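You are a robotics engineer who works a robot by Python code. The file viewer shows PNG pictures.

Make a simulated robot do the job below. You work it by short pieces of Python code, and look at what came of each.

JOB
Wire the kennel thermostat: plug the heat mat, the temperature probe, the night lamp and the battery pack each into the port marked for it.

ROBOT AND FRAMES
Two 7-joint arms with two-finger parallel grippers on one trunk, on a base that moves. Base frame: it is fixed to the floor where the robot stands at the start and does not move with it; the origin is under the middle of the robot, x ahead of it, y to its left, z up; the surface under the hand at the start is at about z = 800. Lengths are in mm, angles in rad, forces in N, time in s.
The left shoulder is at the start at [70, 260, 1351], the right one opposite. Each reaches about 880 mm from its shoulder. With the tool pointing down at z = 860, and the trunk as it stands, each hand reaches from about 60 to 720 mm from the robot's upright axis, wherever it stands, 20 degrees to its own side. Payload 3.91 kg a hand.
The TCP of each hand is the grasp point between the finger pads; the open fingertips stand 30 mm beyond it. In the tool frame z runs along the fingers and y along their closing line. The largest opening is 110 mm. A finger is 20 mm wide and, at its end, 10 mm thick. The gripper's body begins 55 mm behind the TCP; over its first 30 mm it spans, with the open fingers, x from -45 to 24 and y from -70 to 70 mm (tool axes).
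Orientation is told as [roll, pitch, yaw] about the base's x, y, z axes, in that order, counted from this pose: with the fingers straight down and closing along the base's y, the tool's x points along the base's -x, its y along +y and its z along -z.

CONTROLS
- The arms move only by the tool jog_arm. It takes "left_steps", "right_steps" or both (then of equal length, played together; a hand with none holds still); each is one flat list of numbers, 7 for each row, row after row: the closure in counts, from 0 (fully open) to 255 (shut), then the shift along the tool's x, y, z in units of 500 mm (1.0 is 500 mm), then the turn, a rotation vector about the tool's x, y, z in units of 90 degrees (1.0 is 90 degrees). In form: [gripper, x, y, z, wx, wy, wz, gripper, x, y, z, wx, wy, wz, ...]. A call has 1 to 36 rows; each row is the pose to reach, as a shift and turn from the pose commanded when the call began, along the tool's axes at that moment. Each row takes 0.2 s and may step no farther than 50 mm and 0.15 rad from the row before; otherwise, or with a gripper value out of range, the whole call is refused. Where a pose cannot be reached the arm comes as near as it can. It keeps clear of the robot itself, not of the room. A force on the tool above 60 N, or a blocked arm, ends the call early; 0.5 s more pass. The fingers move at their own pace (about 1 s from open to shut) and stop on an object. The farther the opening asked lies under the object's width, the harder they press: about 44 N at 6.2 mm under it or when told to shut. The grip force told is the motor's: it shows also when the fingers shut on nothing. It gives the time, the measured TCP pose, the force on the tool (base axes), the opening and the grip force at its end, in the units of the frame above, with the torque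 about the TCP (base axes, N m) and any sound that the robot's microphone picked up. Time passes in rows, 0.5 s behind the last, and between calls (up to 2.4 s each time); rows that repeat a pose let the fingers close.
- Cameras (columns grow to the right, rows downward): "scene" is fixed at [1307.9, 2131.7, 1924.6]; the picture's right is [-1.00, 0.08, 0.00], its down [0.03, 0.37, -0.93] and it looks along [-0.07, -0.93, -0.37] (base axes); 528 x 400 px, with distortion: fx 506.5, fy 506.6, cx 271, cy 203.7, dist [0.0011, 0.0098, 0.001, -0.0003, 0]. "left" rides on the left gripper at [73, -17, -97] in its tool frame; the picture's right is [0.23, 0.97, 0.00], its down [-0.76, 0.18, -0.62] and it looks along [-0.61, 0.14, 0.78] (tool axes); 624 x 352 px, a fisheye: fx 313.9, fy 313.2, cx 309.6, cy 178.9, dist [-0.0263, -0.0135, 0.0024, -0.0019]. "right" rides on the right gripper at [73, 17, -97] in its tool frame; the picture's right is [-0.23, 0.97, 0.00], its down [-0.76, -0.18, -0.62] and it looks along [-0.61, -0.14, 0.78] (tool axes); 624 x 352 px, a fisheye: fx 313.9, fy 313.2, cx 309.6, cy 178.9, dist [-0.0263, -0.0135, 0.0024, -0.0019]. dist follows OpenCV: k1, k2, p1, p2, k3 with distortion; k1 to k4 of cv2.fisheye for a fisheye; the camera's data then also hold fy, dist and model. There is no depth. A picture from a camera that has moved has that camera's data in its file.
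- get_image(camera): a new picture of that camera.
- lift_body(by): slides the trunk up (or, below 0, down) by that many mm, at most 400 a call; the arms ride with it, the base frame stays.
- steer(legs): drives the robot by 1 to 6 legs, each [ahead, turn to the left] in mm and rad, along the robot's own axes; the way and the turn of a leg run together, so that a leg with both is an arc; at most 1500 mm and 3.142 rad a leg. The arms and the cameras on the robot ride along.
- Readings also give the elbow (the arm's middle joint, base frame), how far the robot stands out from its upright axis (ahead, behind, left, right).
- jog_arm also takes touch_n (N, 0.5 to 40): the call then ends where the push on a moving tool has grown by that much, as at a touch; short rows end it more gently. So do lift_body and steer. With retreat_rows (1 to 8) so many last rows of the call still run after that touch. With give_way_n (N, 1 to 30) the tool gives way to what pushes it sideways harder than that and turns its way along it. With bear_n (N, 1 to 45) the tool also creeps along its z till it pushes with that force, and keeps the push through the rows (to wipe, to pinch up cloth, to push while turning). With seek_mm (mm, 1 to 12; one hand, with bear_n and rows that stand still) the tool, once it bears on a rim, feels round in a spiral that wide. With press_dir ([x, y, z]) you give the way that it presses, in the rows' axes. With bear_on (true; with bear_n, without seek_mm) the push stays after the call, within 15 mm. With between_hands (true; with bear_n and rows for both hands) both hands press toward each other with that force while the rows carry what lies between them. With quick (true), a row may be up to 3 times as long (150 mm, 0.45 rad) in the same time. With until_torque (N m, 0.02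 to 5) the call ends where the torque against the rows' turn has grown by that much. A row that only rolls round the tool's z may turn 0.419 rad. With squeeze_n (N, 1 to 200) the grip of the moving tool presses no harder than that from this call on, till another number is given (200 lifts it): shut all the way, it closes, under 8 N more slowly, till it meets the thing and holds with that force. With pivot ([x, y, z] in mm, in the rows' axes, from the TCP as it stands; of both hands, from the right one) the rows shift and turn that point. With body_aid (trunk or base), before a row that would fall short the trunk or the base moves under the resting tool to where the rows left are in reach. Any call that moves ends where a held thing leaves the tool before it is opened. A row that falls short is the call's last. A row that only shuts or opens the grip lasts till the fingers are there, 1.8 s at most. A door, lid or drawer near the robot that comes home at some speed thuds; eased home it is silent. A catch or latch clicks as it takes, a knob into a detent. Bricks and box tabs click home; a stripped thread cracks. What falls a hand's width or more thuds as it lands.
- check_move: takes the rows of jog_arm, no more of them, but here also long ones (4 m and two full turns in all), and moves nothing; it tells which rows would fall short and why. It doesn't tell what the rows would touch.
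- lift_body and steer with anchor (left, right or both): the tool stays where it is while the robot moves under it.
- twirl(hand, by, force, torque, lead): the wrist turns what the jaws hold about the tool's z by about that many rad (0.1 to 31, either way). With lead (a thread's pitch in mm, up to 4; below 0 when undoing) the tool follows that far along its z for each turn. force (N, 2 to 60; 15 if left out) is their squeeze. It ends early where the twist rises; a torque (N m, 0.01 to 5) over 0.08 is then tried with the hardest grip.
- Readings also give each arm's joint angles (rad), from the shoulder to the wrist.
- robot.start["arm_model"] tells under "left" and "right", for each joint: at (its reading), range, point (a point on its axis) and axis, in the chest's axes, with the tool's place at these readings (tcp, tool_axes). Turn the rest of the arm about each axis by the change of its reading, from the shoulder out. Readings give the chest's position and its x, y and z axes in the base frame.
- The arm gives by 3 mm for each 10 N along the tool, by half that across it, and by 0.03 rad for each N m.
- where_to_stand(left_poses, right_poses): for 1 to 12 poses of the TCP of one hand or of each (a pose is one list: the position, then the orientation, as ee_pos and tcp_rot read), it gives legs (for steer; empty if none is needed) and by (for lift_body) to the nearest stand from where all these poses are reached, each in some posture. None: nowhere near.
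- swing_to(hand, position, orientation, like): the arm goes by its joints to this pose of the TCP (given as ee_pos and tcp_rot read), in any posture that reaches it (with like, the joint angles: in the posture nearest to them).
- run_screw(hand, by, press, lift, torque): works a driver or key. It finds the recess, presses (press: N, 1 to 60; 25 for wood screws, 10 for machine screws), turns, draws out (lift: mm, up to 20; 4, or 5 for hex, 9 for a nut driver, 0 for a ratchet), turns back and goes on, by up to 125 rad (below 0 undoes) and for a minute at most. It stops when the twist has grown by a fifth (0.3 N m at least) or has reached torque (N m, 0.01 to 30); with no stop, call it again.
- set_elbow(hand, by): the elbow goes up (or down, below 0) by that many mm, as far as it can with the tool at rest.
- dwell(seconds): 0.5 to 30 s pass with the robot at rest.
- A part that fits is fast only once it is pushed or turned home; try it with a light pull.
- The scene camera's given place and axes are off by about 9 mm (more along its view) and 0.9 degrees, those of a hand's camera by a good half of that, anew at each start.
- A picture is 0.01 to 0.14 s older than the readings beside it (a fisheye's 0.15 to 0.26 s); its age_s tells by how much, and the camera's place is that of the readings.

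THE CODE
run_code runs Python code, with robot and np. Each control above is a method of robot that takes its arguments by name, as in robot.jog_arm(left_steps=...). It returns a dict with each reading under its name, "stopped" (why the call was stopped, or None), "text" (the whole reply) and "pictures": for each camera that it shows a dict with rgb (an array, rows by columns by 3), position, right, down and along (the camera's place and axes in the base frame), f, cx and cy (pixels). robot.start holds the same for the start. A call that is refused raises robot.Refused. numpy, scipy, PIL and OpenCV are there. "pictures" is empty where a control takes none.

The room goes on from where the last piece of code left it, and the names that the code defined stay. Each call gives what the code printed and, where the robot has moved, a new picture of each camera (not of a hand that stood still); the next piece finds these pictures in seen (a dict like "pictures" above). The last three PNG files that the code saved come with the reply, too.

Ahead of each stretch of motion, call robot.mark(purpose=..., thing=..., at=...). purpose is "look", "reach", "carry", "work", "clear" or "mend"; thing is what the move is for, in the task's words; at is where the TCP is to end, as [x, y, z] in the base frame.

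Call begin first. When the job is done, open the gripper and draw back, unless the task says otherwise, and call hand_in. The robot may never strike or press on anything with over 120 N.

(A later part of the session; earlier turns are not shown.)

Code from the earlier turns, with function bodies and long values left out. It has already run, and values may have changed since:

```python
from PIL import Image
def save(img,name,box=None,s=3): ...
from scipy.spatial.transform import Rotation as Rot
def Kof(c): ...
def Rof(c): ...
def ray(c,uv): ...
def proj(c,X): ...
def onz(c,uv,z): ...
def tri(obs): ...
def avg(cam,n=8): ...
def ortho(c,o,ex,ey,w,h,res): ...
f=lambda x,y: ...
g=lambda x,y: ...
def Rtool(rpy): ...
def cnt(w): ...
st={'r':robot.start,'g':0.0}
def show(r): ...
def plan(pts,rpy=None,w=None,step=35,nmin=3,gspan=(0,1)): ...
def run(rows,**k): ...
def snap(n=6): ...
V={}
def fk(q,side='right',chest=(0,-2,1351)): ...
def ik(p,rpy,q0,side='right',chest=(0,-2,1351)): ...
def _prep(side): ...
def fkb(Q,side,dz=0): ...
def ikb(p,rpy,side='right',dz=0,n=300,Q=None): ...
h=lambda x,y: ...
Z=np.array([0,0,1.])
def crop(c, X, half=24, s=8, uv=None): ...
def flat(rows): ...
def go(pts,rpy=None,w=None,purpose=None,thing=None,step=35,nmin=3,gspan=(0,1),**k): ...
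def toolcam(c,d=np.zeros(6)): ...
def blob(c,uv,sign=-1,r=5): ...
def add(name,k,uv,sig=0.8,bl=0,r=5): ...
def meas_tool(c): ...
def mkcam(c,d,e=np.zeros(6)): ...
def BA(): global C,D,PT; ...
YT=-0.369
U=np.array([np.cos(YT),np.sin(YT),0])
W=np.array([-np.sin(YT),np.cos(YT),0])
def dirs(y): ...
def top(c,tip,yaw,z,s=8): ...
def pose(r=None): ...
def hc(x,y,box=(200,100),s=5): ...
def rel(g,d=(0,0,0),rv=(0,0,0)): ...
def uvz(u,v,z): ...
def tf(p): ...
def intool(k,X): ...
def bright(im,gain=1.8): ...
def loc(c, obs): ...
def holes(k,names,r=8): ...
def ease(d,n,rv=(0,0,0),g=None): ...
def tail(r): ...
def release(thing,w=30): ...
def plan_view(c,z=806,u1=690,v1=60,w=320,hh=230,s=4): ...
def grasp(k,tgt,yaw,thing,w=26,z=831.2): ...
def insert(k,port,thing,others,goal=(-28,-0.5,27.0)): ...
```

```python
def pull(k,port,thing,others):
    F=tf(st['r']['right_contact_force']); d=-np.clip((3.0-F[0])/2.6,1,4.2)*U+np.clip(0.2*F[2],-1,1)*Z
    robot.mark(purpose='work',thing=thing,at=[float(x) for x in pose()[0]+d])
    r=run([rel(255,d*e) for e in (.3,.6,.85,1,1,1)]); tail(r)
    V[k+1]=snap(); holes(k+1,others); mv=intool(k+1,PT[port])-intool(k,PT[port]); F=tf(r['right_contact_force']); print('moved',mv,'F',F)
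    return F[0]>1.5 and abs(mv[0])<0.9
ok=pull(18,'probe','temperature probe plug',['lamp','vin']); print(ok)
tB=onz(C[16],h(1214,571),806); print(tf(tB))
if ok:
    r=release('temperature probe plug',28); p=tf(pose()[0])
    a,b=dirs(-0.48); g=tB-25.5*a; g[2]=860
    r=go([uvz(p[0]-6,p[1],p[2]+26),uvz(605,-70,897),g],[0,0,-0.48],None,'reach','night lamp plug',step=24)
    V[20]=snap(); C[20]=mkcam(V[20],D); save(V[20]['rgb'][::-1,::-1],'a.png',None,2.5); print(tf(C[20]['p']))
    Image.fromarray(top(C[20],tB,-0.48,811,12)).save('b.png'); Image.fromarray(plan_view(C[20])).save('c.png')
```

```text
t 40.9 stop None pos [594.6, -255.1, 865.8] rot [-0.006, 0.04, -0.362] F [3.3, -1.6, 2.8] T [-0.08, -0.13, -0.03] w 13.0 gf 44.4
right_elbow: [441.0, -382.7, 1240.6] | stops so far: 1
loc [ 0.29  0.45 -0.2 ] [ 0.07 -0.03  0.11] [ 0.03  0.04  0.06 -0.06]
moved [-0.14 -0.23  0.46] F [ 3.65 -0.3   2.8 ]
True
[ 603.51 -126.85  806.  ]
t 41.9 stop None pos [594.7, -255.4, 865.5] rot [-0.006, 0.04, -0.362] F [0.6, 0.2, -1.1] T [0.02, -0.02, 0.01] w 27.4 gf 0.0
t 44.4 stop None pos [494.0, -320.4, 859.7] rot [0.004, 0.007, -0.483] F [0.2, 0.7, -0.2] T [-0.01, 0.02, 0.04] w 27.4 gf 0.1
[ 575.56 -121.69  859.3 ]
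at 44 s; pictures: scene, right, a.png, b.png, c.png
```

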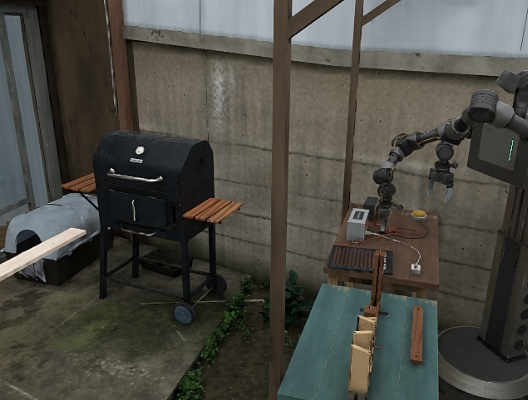

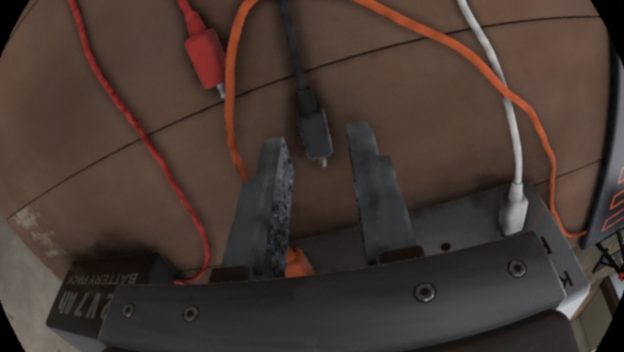

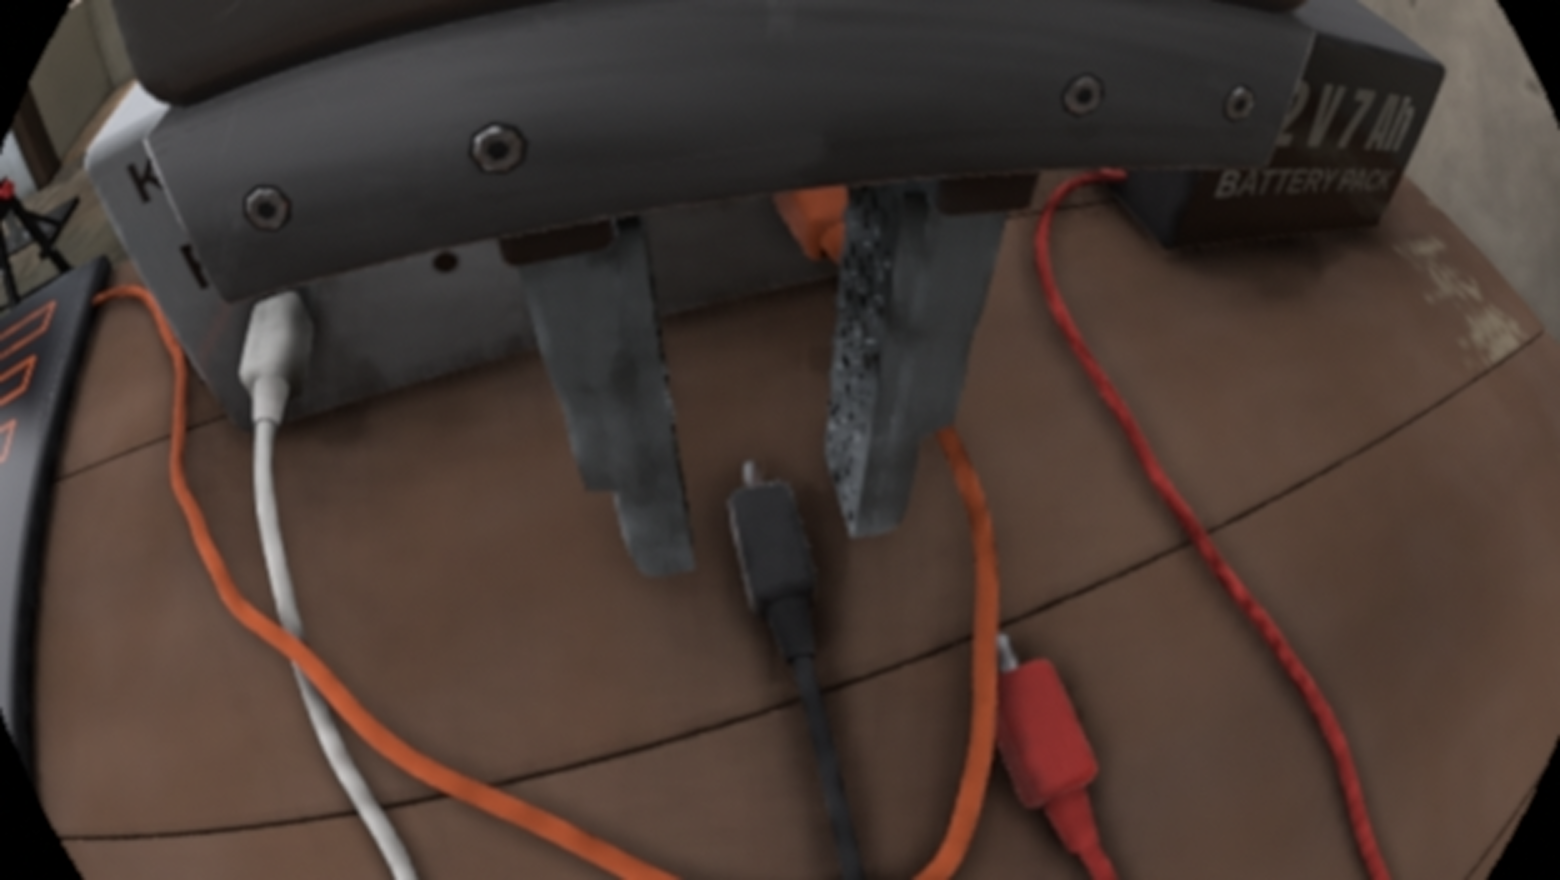

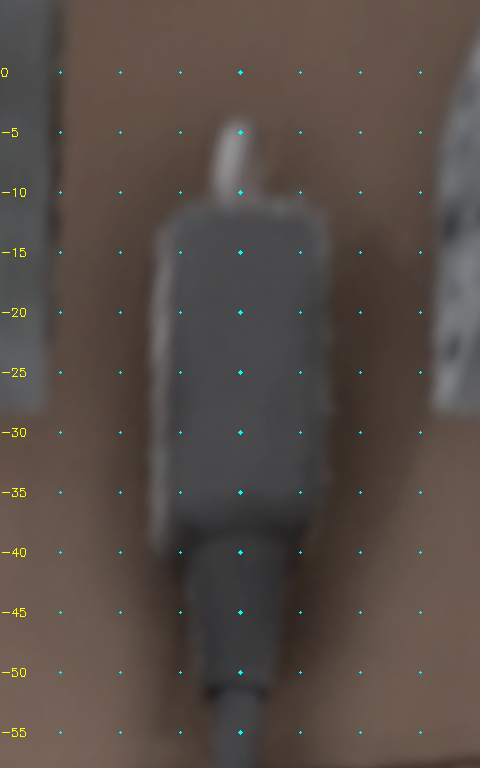

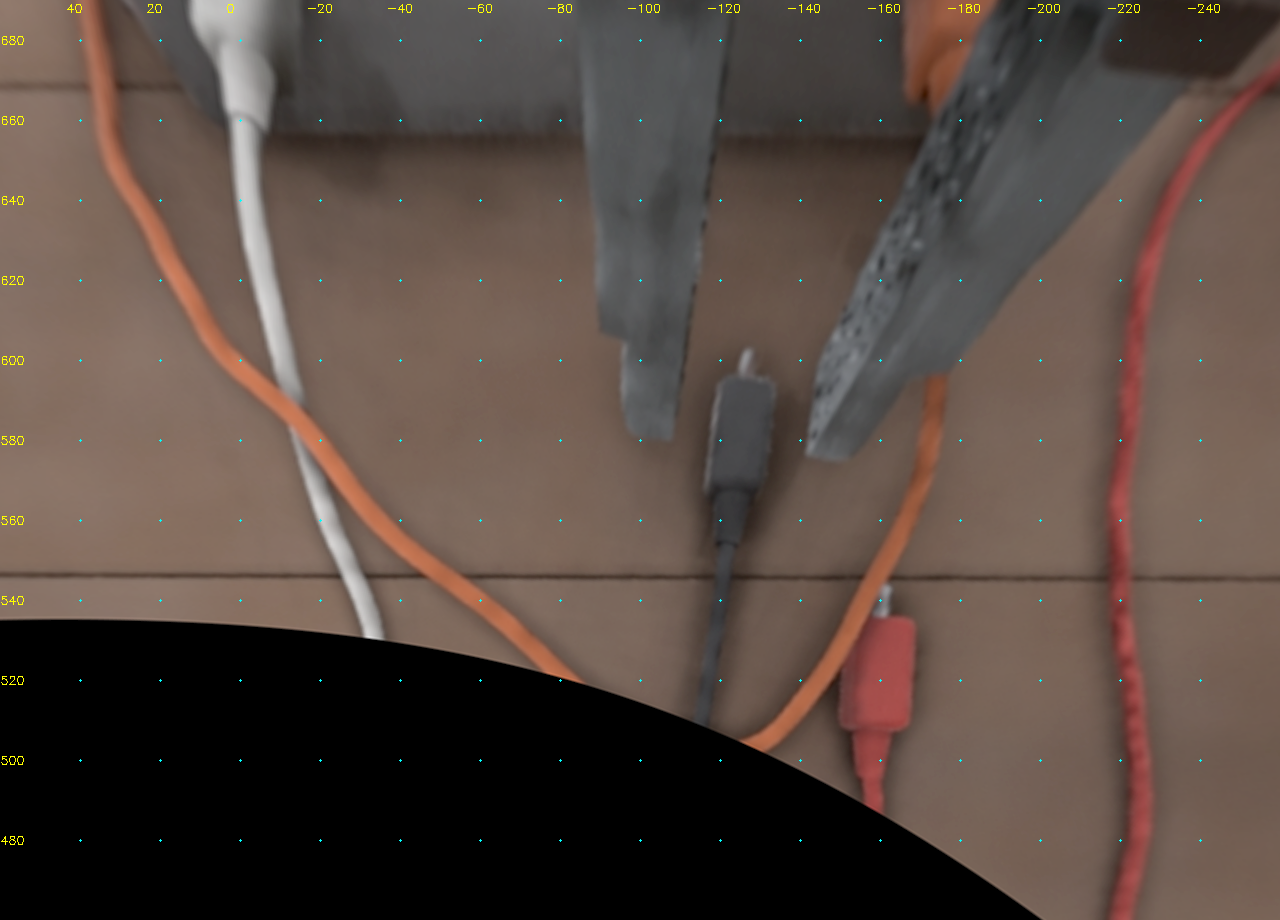

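```python
r=grasp(20,tB-26.7*a-0.3*b,-0.487,'night lamp plug',w=27.4)
V[21]=snap(); C[21]=mkcam(V[21],D); print(tf(C[21]['p']))
if 11.5<r['right_grip_width']<14.5 and r['stopped'] is None:
    r=go([uvz(582,-123,848),uvz(600,-118,862),uvz(615,-115.3,864),uvz(629,-114.8,863.4)],[0.002,-0.025,YT],None,'carry','night lamp plug',step=16)
    V[22]=snap(); C[22]=mkcam(V[22],D); print(tf(C[22]['p']))
    save(V[22]['rgb'][::-1,::-1],'b.png',None,2.5)
    holes(22,['vin']); print(intool(22,PT['lamp']),proj(C[22],PT['lamp']))
    Image.fromarray(bright(np.hstack([crop(V[k],None,50,6,(322,165)) for k in (21,22,16)]),1.5)).save('a.png')
```

```text
t 46.2 stop None pos [494.6, -326.5, 831.1] rot [-0.002, -0.003, -0.488] F [0.5, -0.2, 0.4] T [0.0, -0.01, 0.0] w 12.5 gf 43.9
right_elbow: [371.3, -474.0, 1237.2] | stops so far: 1
[ 578.89 -126.02  831.94]
t 47.9 stop None pos [543.5, -332.3, 864.6] rot [0.006, -0.029, -0.37] F [0.3, 0.3, -0.3] T [0.0, -0.04, 0.02] w 12.5 gf 44.0
[ 627.   -113.65  863.86]
loc [-0.48  0.7  -0.62] [0.   0.15 0.16] [ 0.04 -0.14]
[-36.48  -2.18  27.19] [[329.16 208.61]]
at 48 s; pictures: scene, right, b.png, a.png
```

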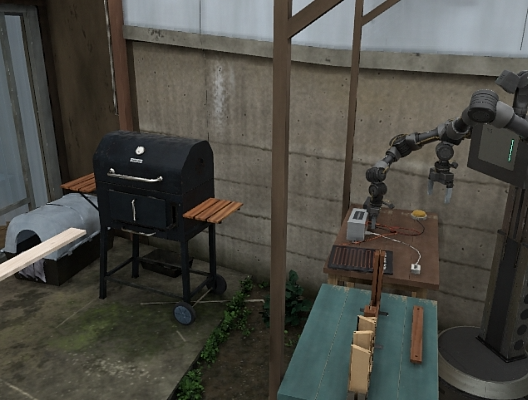

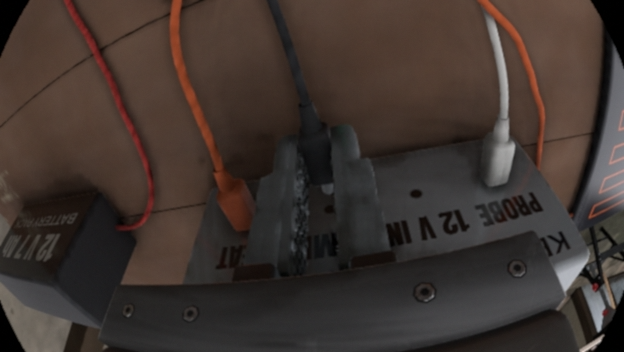

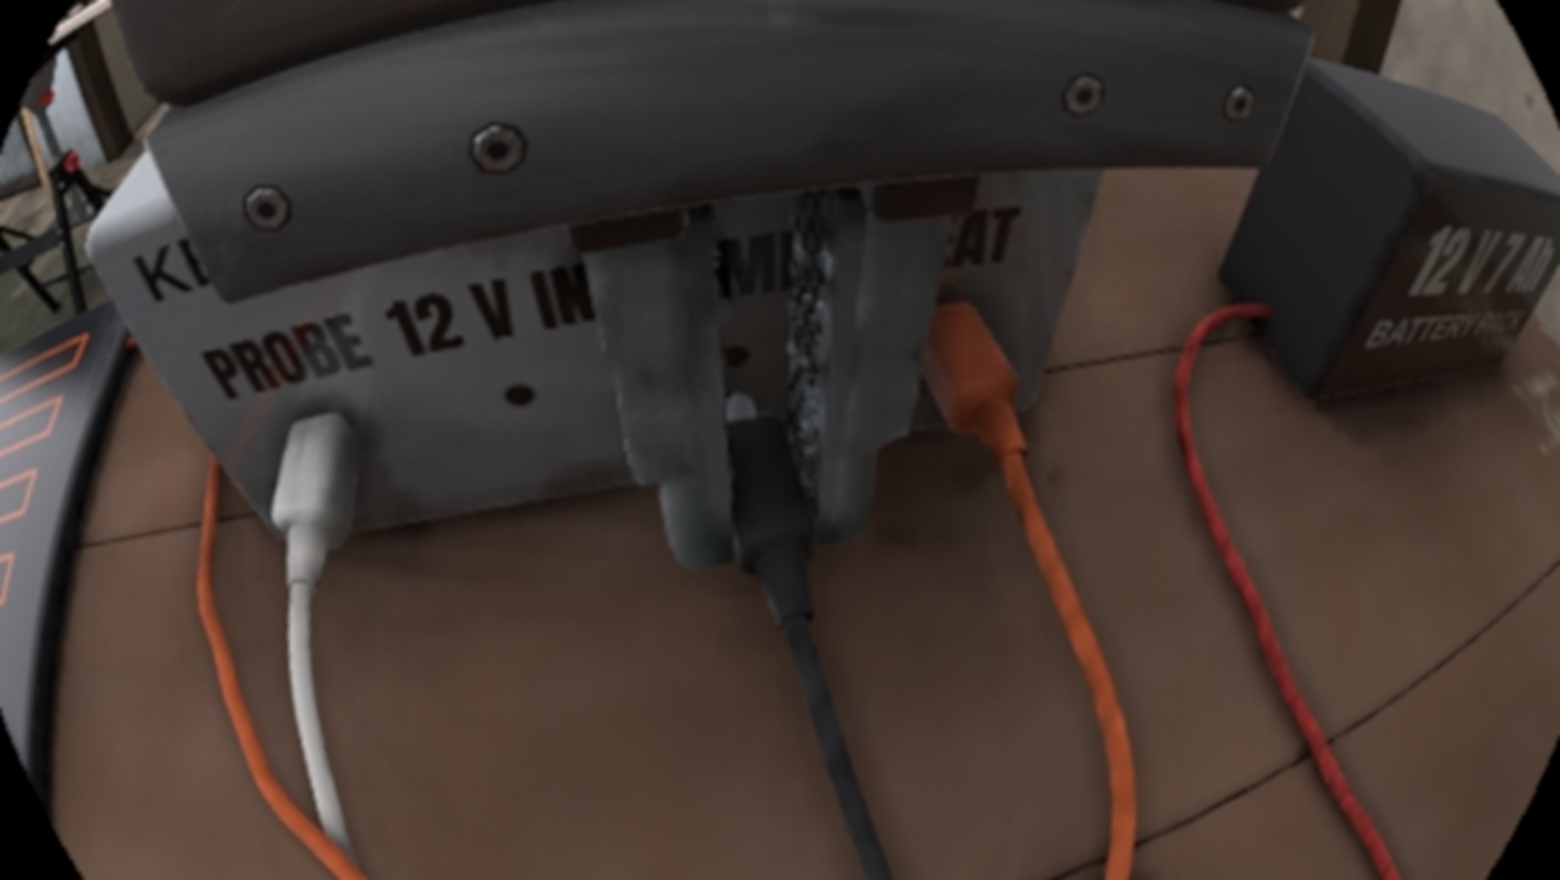

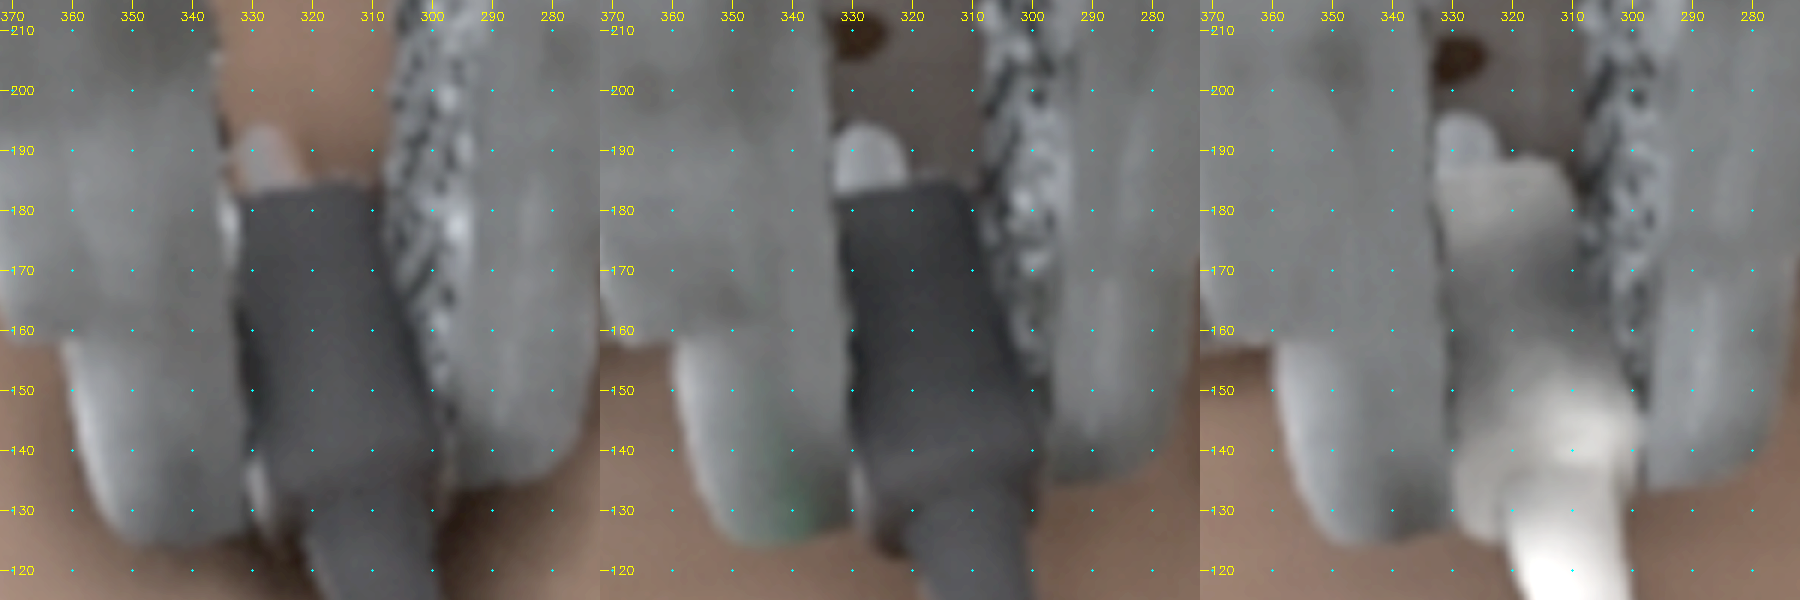

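```python
insert(22,'lamp','night lamp plug',['vin'],goal=(-27.3,-0.6,27.2))
```

```text
t 49.0 stop None pos [550.7, -337.6, 863.3] rot [0.005, -0.029, -0.37] F [0.3, -0.5, 0.1] T [0.02, -0.02, 0.01] w 12.5 gf 44.1
right_elbow: [390.8, -466.5, 1253.0] | stops so far: 1
loc [-0.53  0.95 -0.61] [0.   0.14 0.18] [ 0.05 -0.14]
[-28.39  -0.23  26.68]
t 52.8 stop stopped in row 3 (right hand): it sank and bears again, or is held from two sides; the commanded pose is now the measured one pos [563.6, -342.0, 864.2] rot [0.015, 0.041, -0.366] F [-7.8, 2.0, 4.0] T [-0.05, 0.06, -0.02] w 12.5 gf 44.1
right_elbow: [401.4, -451.4, 1254.5] | the right tool went since the first touch: [7.6, -3.2, 1.4] | heard: snap | stops so far: 1 | stopped in row 3 (right hand): it sank and bears again, or is held from two sides; the commanded pose is now the measured one
loc [-0.06 -0.22 -0.04] [-0.03  0.01 -0.02] [-0.03  0.01]
[-15.66  -0.24  27.48] [-8.   -0.95  4.  ]
at 53 s; pictures: scene, right, a.png
```

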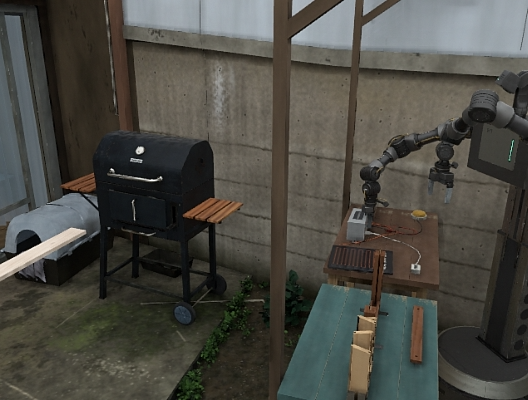

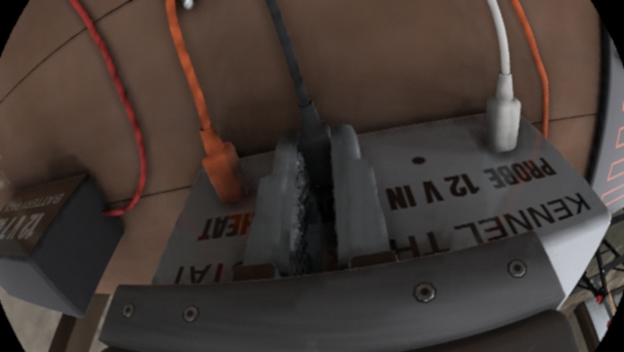

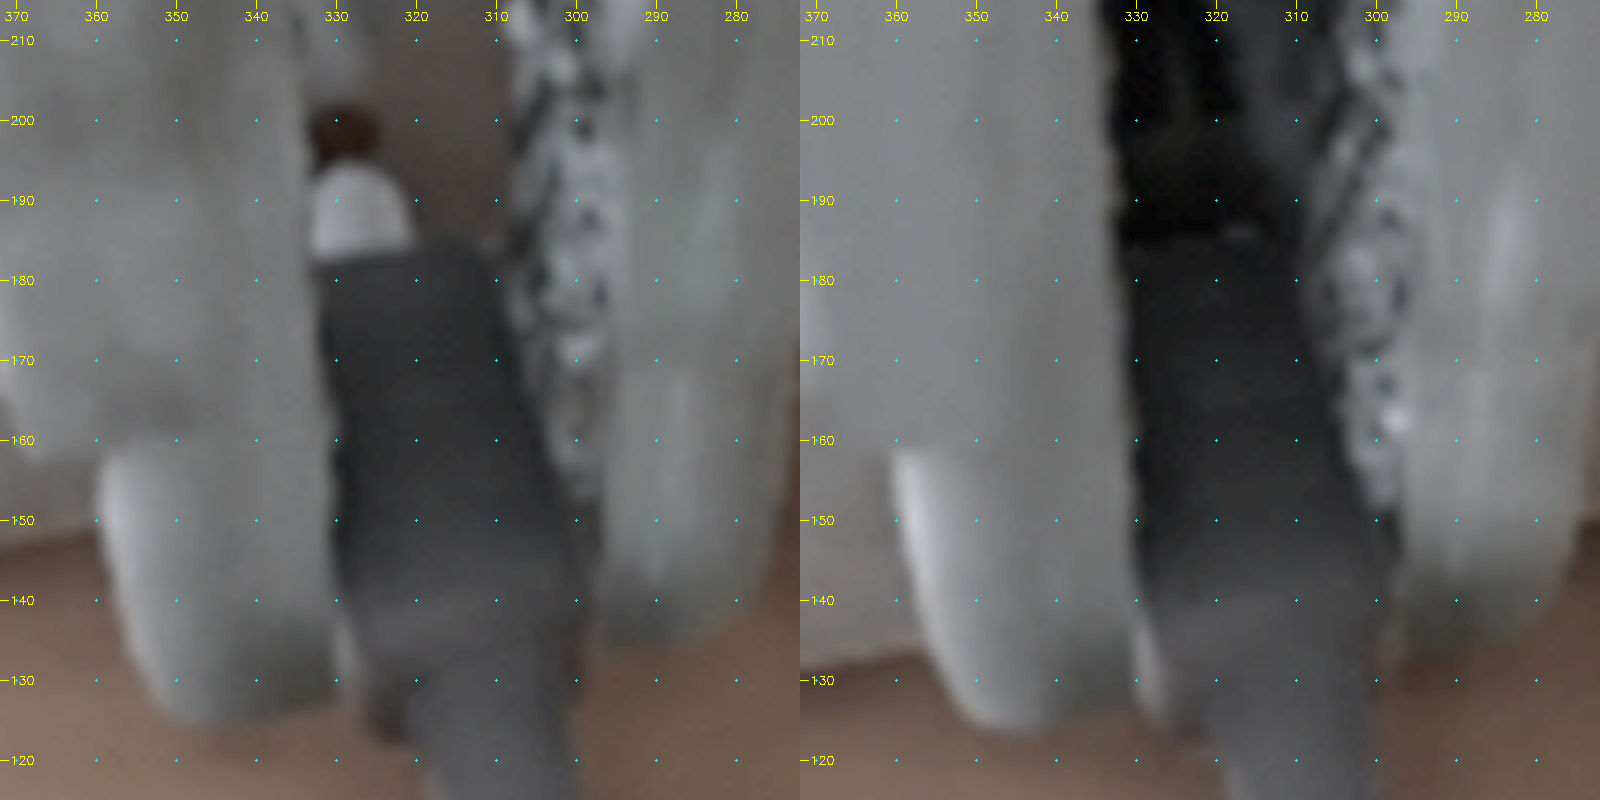

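```python
ok=pull(24,'lamp','night lamp plug',['vin']); print(ok)
if ok:
    r=release('night lamp plug',26); p=tf(pose()[0])
    tR=PT['tR'].copy(); a,b=dirs(-0.43); g=tR-26*a; g[2]=866
    r=go([uvz(p[0]-6,p[1],p[2]+26),uvz(580,-138,900),g],[0,0,-0.43],None,'reach','battery pack plug',step=26)
    V[26]=snap(); C[26]=mkcam(V[26],D); save(V[26]['rgb'][::-1,::-1],'a.png',None,2.5); print(tf(C[26]['p']))
    Image.fromarray(top(C[26],tR,-0.43,810.5,12)).save('b.png'); Image.fromarray(plan_view(C[26],810,u1=650,v1=0)).save('c.png')
```

```text
t 54.2 stop None pos [563.4, -342.0, 864.1] rot [0.016, 0.029, -0.368] F [3.7, -2.5, 0.5] T [-0.08, -0.1, -0.01] w 12.5 gf 43.9
right_elbow: [401.0, -456.2, 1251.8] | stops so far: 1
loc [0.03 0.38 0.02] [ 0.04 -0.01  0.04] [ 0.05 -0.02]
moved [ 0.32 -0.17 -0.5 ] F [ 4.35 -1.    0.5 ]
True
t 55.2 stop None pos [561.5, -340.8, 864.4] rot [0.013, 0.04, -0.367] F [-0.3, 0.7, -0.5] T [0.0, -0.02, -0.04] w 25.8 gf 0.1
t 57.7 stop None pos [425.1, -338.1, 865.8] rot [0.002, 0.001, -0.422] F [-0.1, 0.1, 0.1] T [0.0, -0.01, 0.01] w 25.8 gf 0.1
[ 518.2  -162.43  865.04]
at 58 s; pictures: scene, right, a.png, b.png, c.png
```

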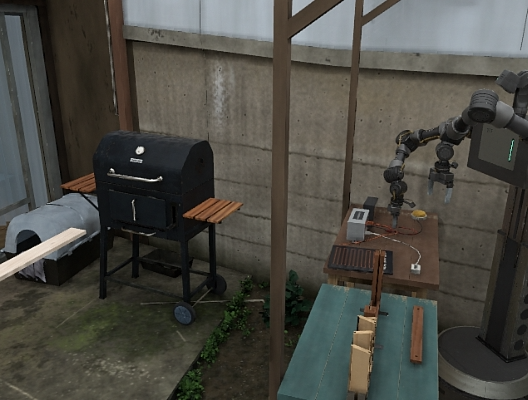

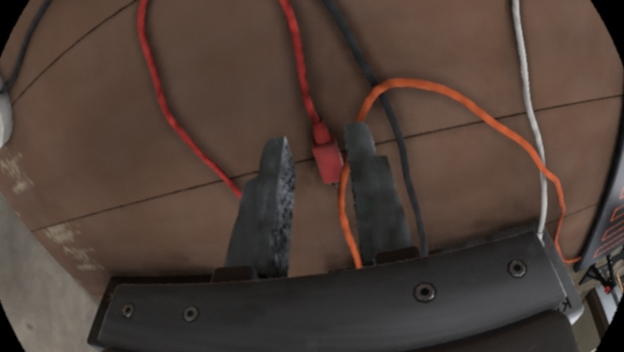

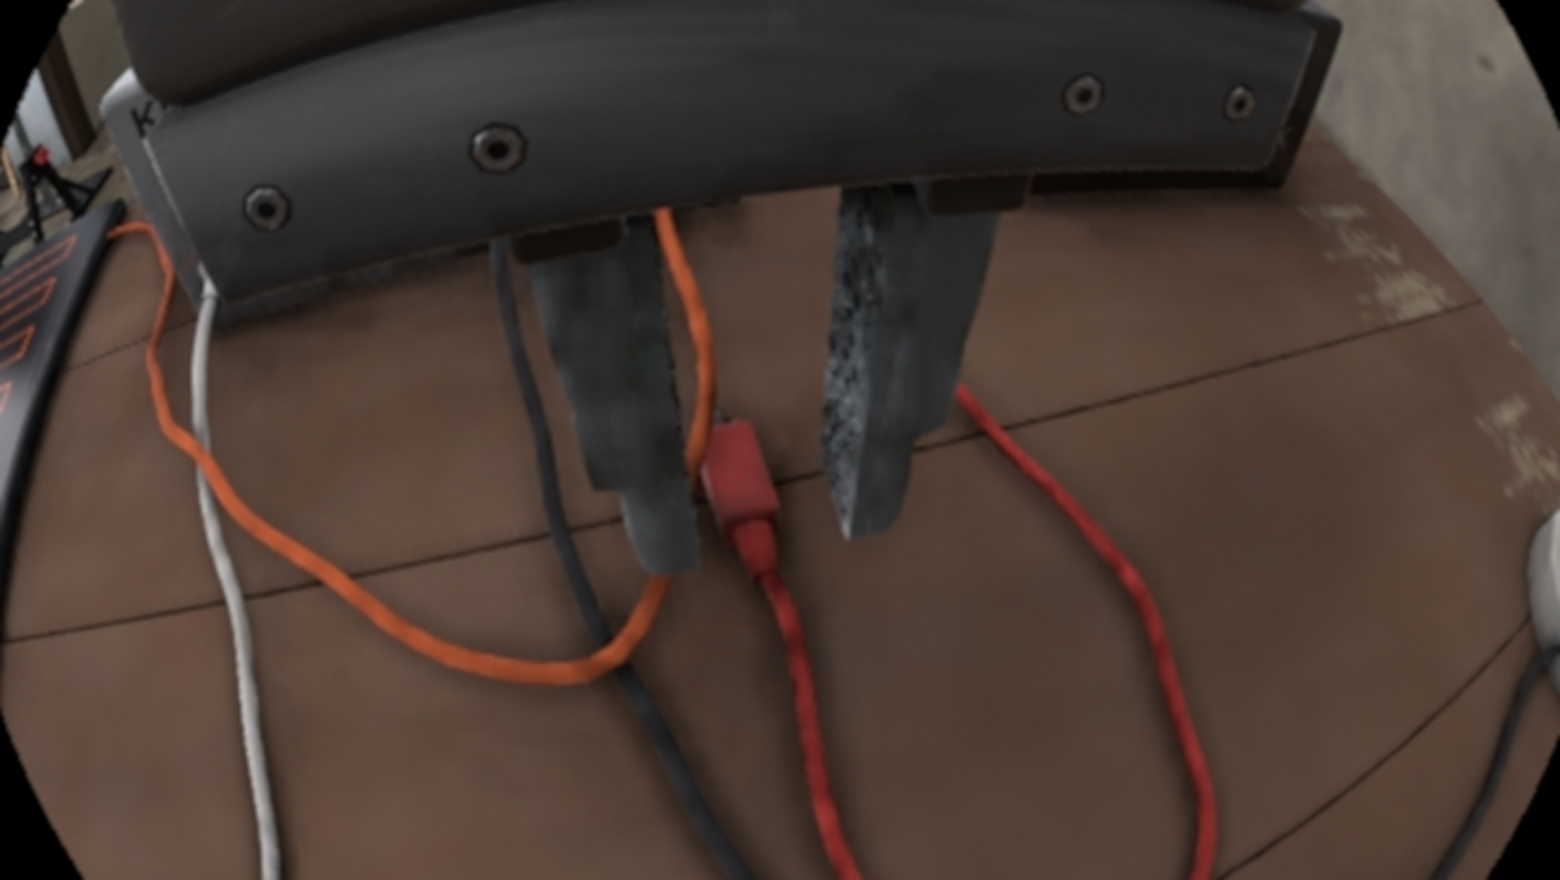

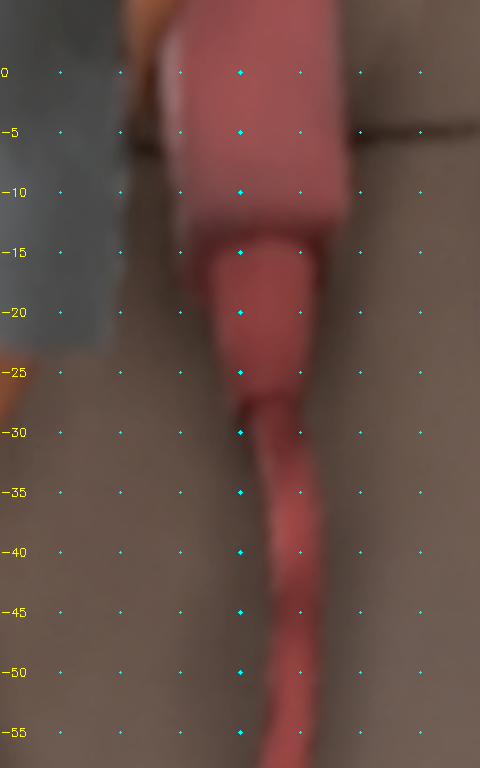

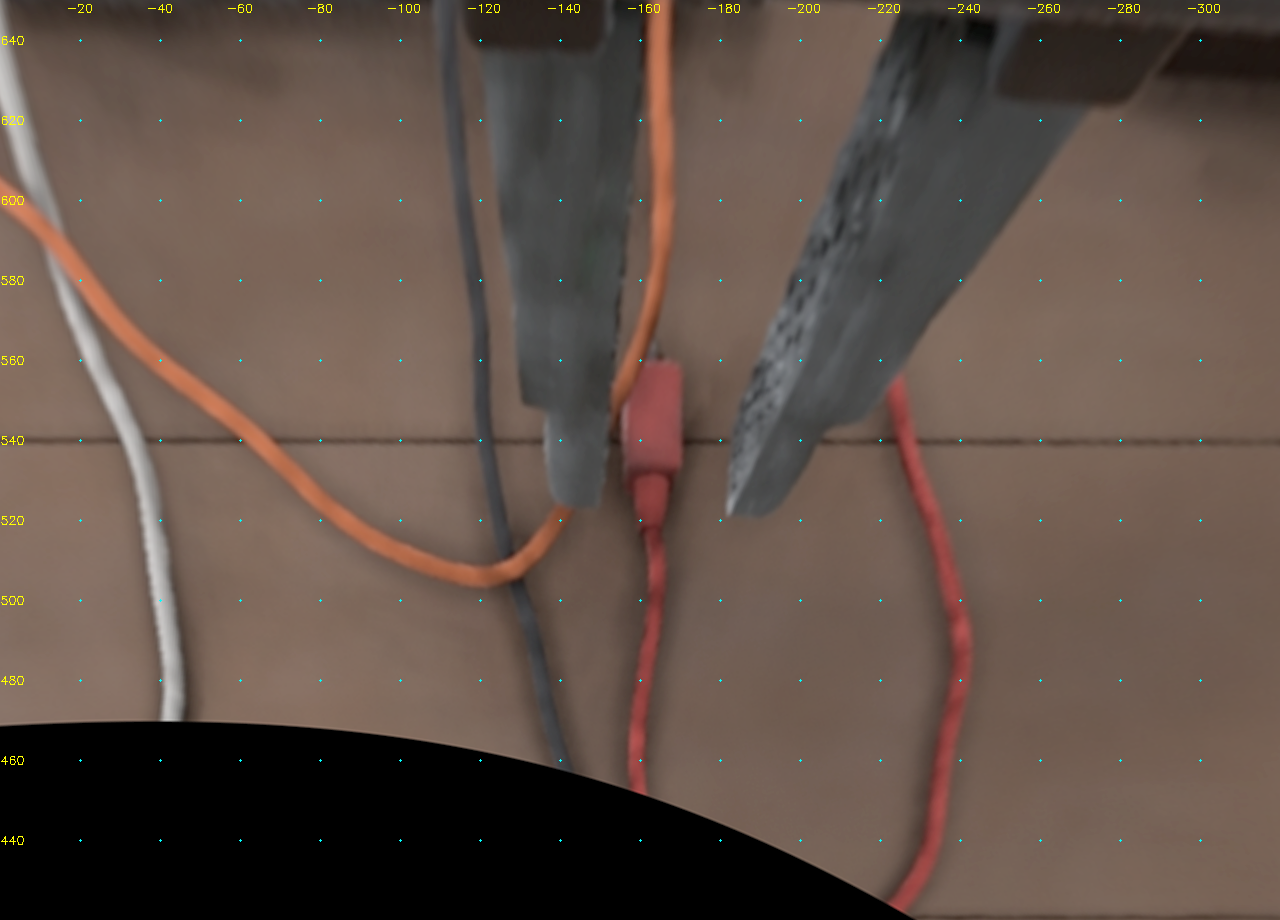

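```python
way=[(511,-163,859,22),(503,-164,848,20),(500,-164.3,838,20),(503,-164.3,833,20),(511,-164,832.2,22),(521,-163.5,832,28),(531,-163,832,34),(539,-163,832,36),(542.5,-163,832,36)]
rv=Rot.from_matrix(Rtool([0,0,-0.385])@C[26]['R'].T).as_rotvec()
rows=[rel(cnt(w),uvz(u,v,z)-C[26]['p'],rv*min(1,(i+1)/3)) for i,(u,v,z,w) in enumerate(way)]
t=robot.check_move(right_steps=flat(rows))['text']; print(t)
if 'short' not in t:
    robot.mark(purpose='reach',thing='battery pack plug',at=[float(x) for x in uvz(*way[-1][:3])])
    r=run(rows,touch_n=6); tail(r)
    V[27]=snap(); C[27]=mkcam(V[27],D); save(V[27]['rgb'][::-1,::-1],'a.png',(160,70,480,320),4); print(tf(C[27]['p']))
    Image.fromarray(plan_view(C[27],811,u1=620,v1=-100,w=130,hh=140,s=7)).save('b.png')
```

```text
every row is in reach
t 61.4 stop None pos [448.1, -348.2, 831.8] rot [0.001, -0.003, -0.389] F [-0.4, 0.2, -0.4] T [-0.04, -0.03, 0.02] w 36.8 gf 0.1
right_elbow: [343.3, -501.2, 1245.3] | stops so far: 1
[ 544.31 -162.02  832.36]
at 61 s; pictures: scene, right, a.png, b.png
```

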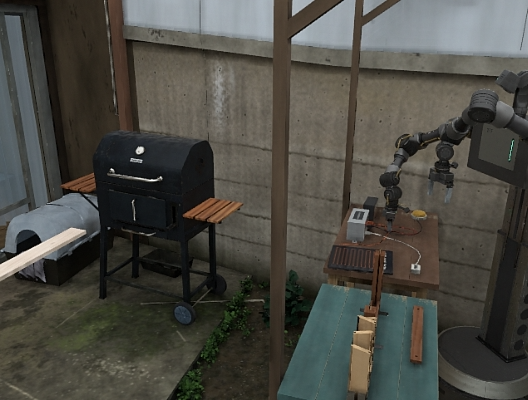

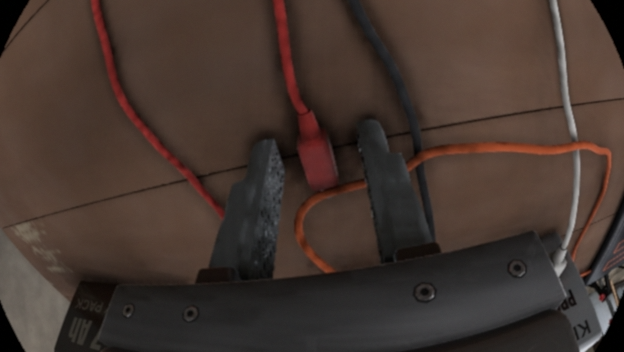

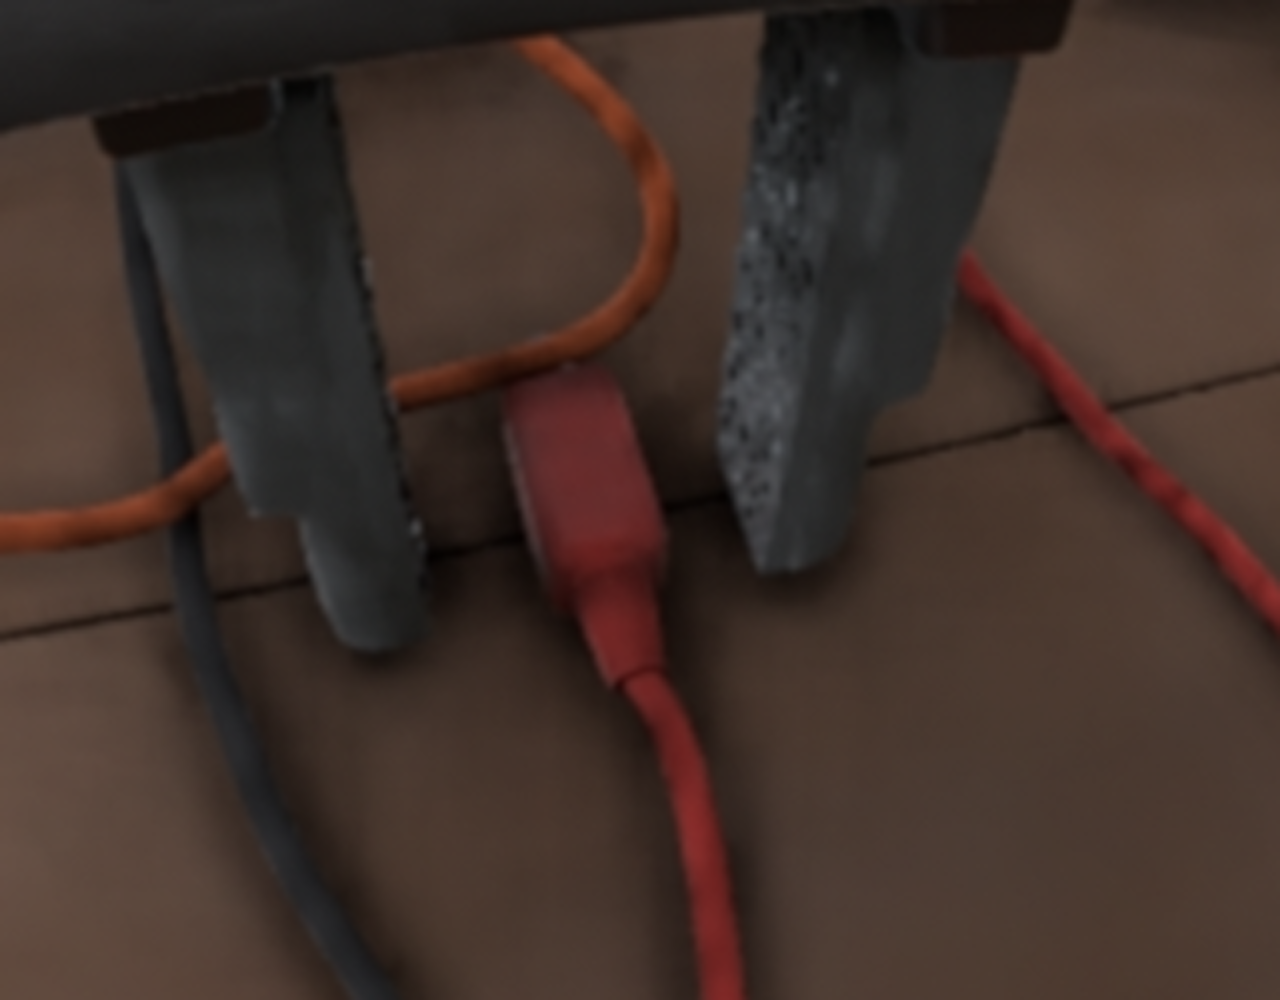

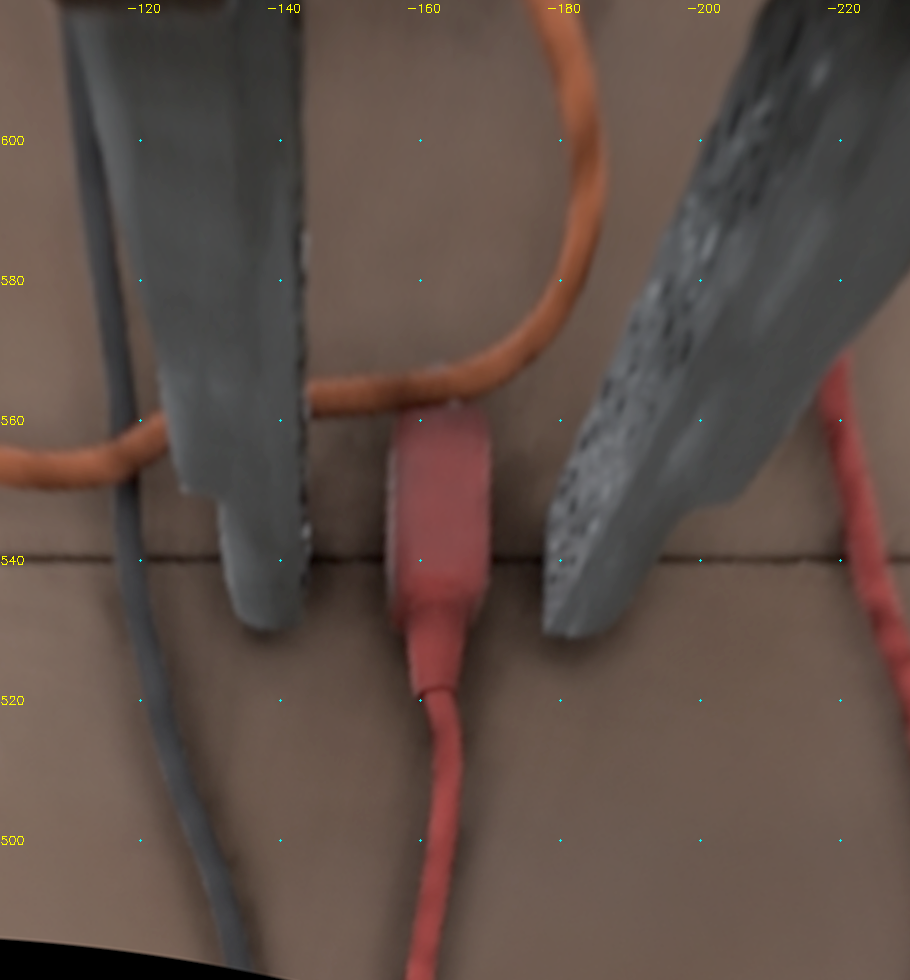

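```python
d=-1.2*W-0.8*Z; rv=[0,0,0.01]
robot.mark(purpose='reach',thing='battery pack plug',at=[float(x) for x in pose()[0]+d])
r=run([rel(cnt(28),d,rv),rel(255,d,rv)]); tail(r)
V[28]=snap(); C[28]=mkcam(V[28],D); print(tf(C[28]['p']))
if 11.5<r['right_grip_width']<14.5 and r['stopped'] is None:
    r=go([uvz(525,-166,834),uvz(503,-171,839),uvz(492,-170,856),uvz(498,-156,885)],[0.002,-0.01,YT],None,'carry','battery pack plug',step=18)
    V[29]=snap(); C[29]=mkcam(V[29],D); print(tf(C[29]['p']))
    save(V[29]['rgb'][::-1,::-1],'b.png',None,2.5)
    Image.fromarray(bright(np.hstack([crop(V[k],None,50,6,(322,165)) for k in (28,29,8)]),1.3)).save('a.png')
```

```text
t 62.1 stop None pos [448.1, -348.4, 831.5] rot [0.001, -0.002, -0.382] F [-0.5, -0.1, -1.1] T [0.02, 0.0, 0.01] w 12.8 gf 43.4
right_elbow: [343.3, -501.2, 1245.3] | stops so far: 1
[ 544.03 -161.84  831.83]
t 64.1 stop None pos [407.7, -324.6, 885.0] rot [-0.002, -0.011, -0.372] F [-1.3, -0.3, -0.6] T [0.01, -0.01, 0.01] w 12.8 gf 44.3
[ 497.41 -154.69  884.8 ]
at 64 s; pictures: scene, right, b.png, a.png
```

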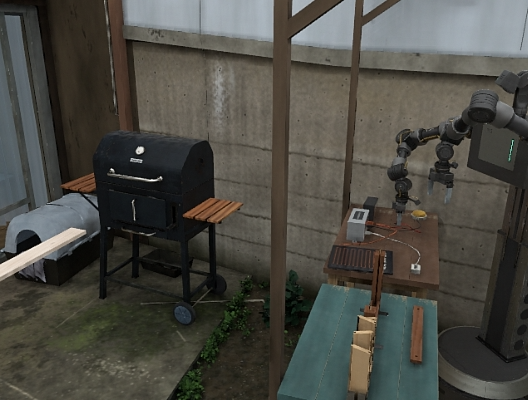

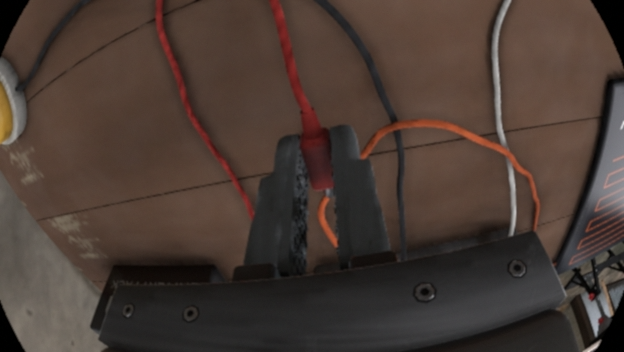

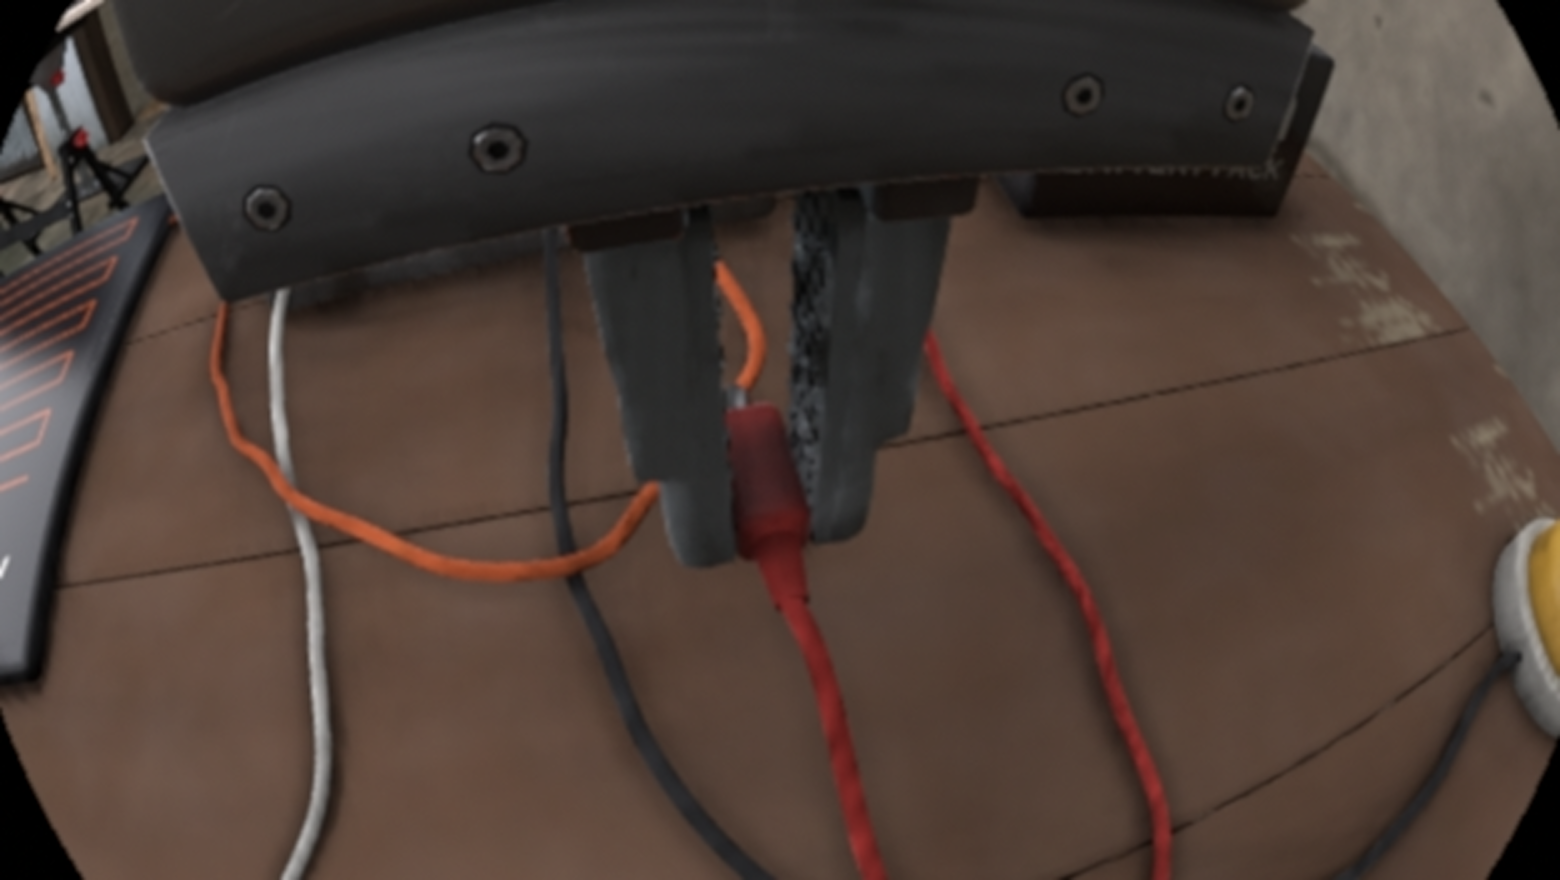

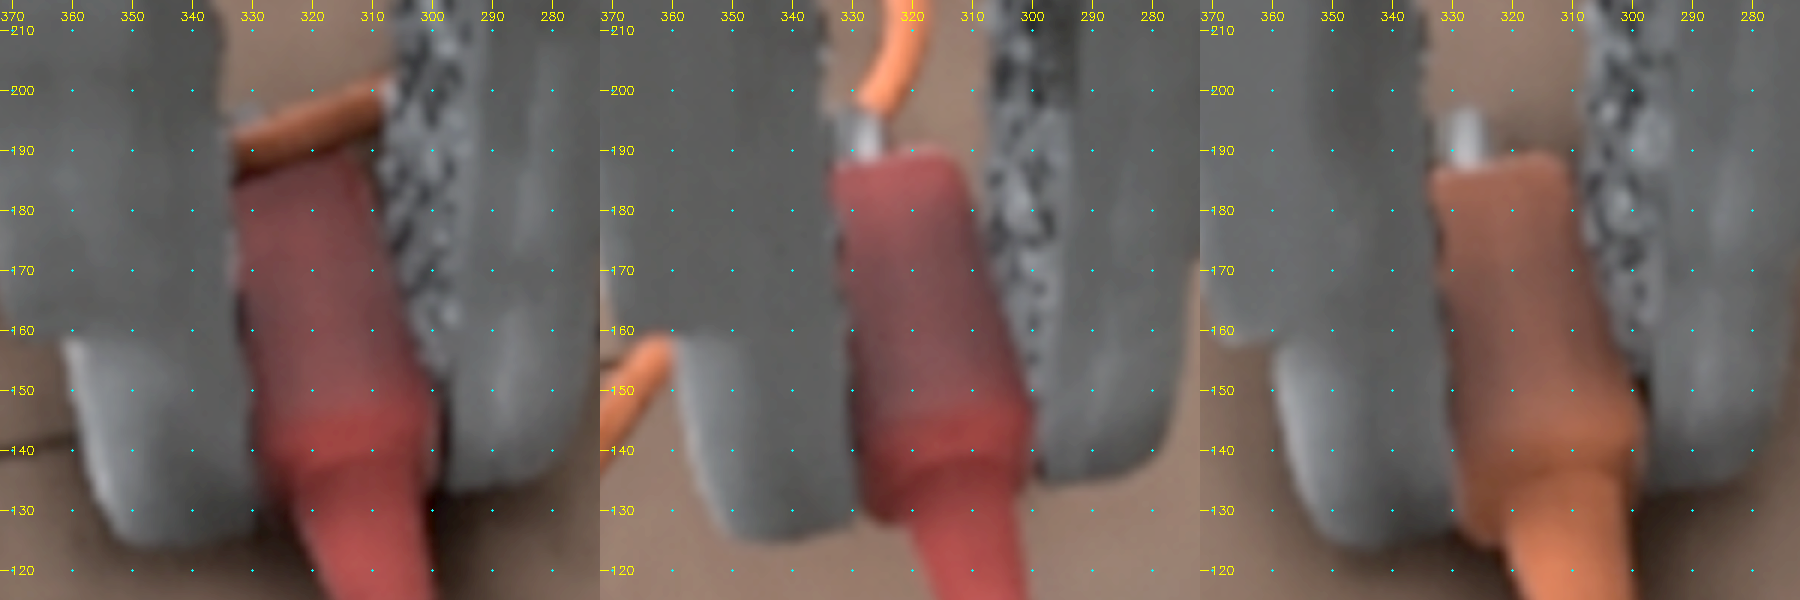

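```python
r=go([uvz(525,-105,888),uvz(570,-73,878),uvz(605,-69.5,865),uvz(628.5,-69.3,863.6)],[0.002,-0.025,YT],None,'carry','battery pack plug',step=22)
V[30]=snap(); C[30]=mkcam(V[30],D); print(tf(C[30]['p']),intool(30,PT['vin']),proj(C[30],PT['vin']))
save(V[30]['rgb'][::-1,::-1],'b.png',None,2.5)
Image.fromarray(bright(np.hstack([crop(V[k],None,26,14,(327,198)) for k in (30,16)]),1.5)).save('a.png')
```

```text
t 66.8 stop None pos [561.0, -289.6, 863.2] rot [0.003, -0.024, -0.362] F [0.4, 0.4, -0.3] T [0.0, 0.02, 0.01] w 12.8 gf 44.2
[627.78 -68.08 863.33] [-35.2   -1.32  27.02] [[330.32 206.87]]
at 67 s; pictures: scene, right, b.png, a.png
```

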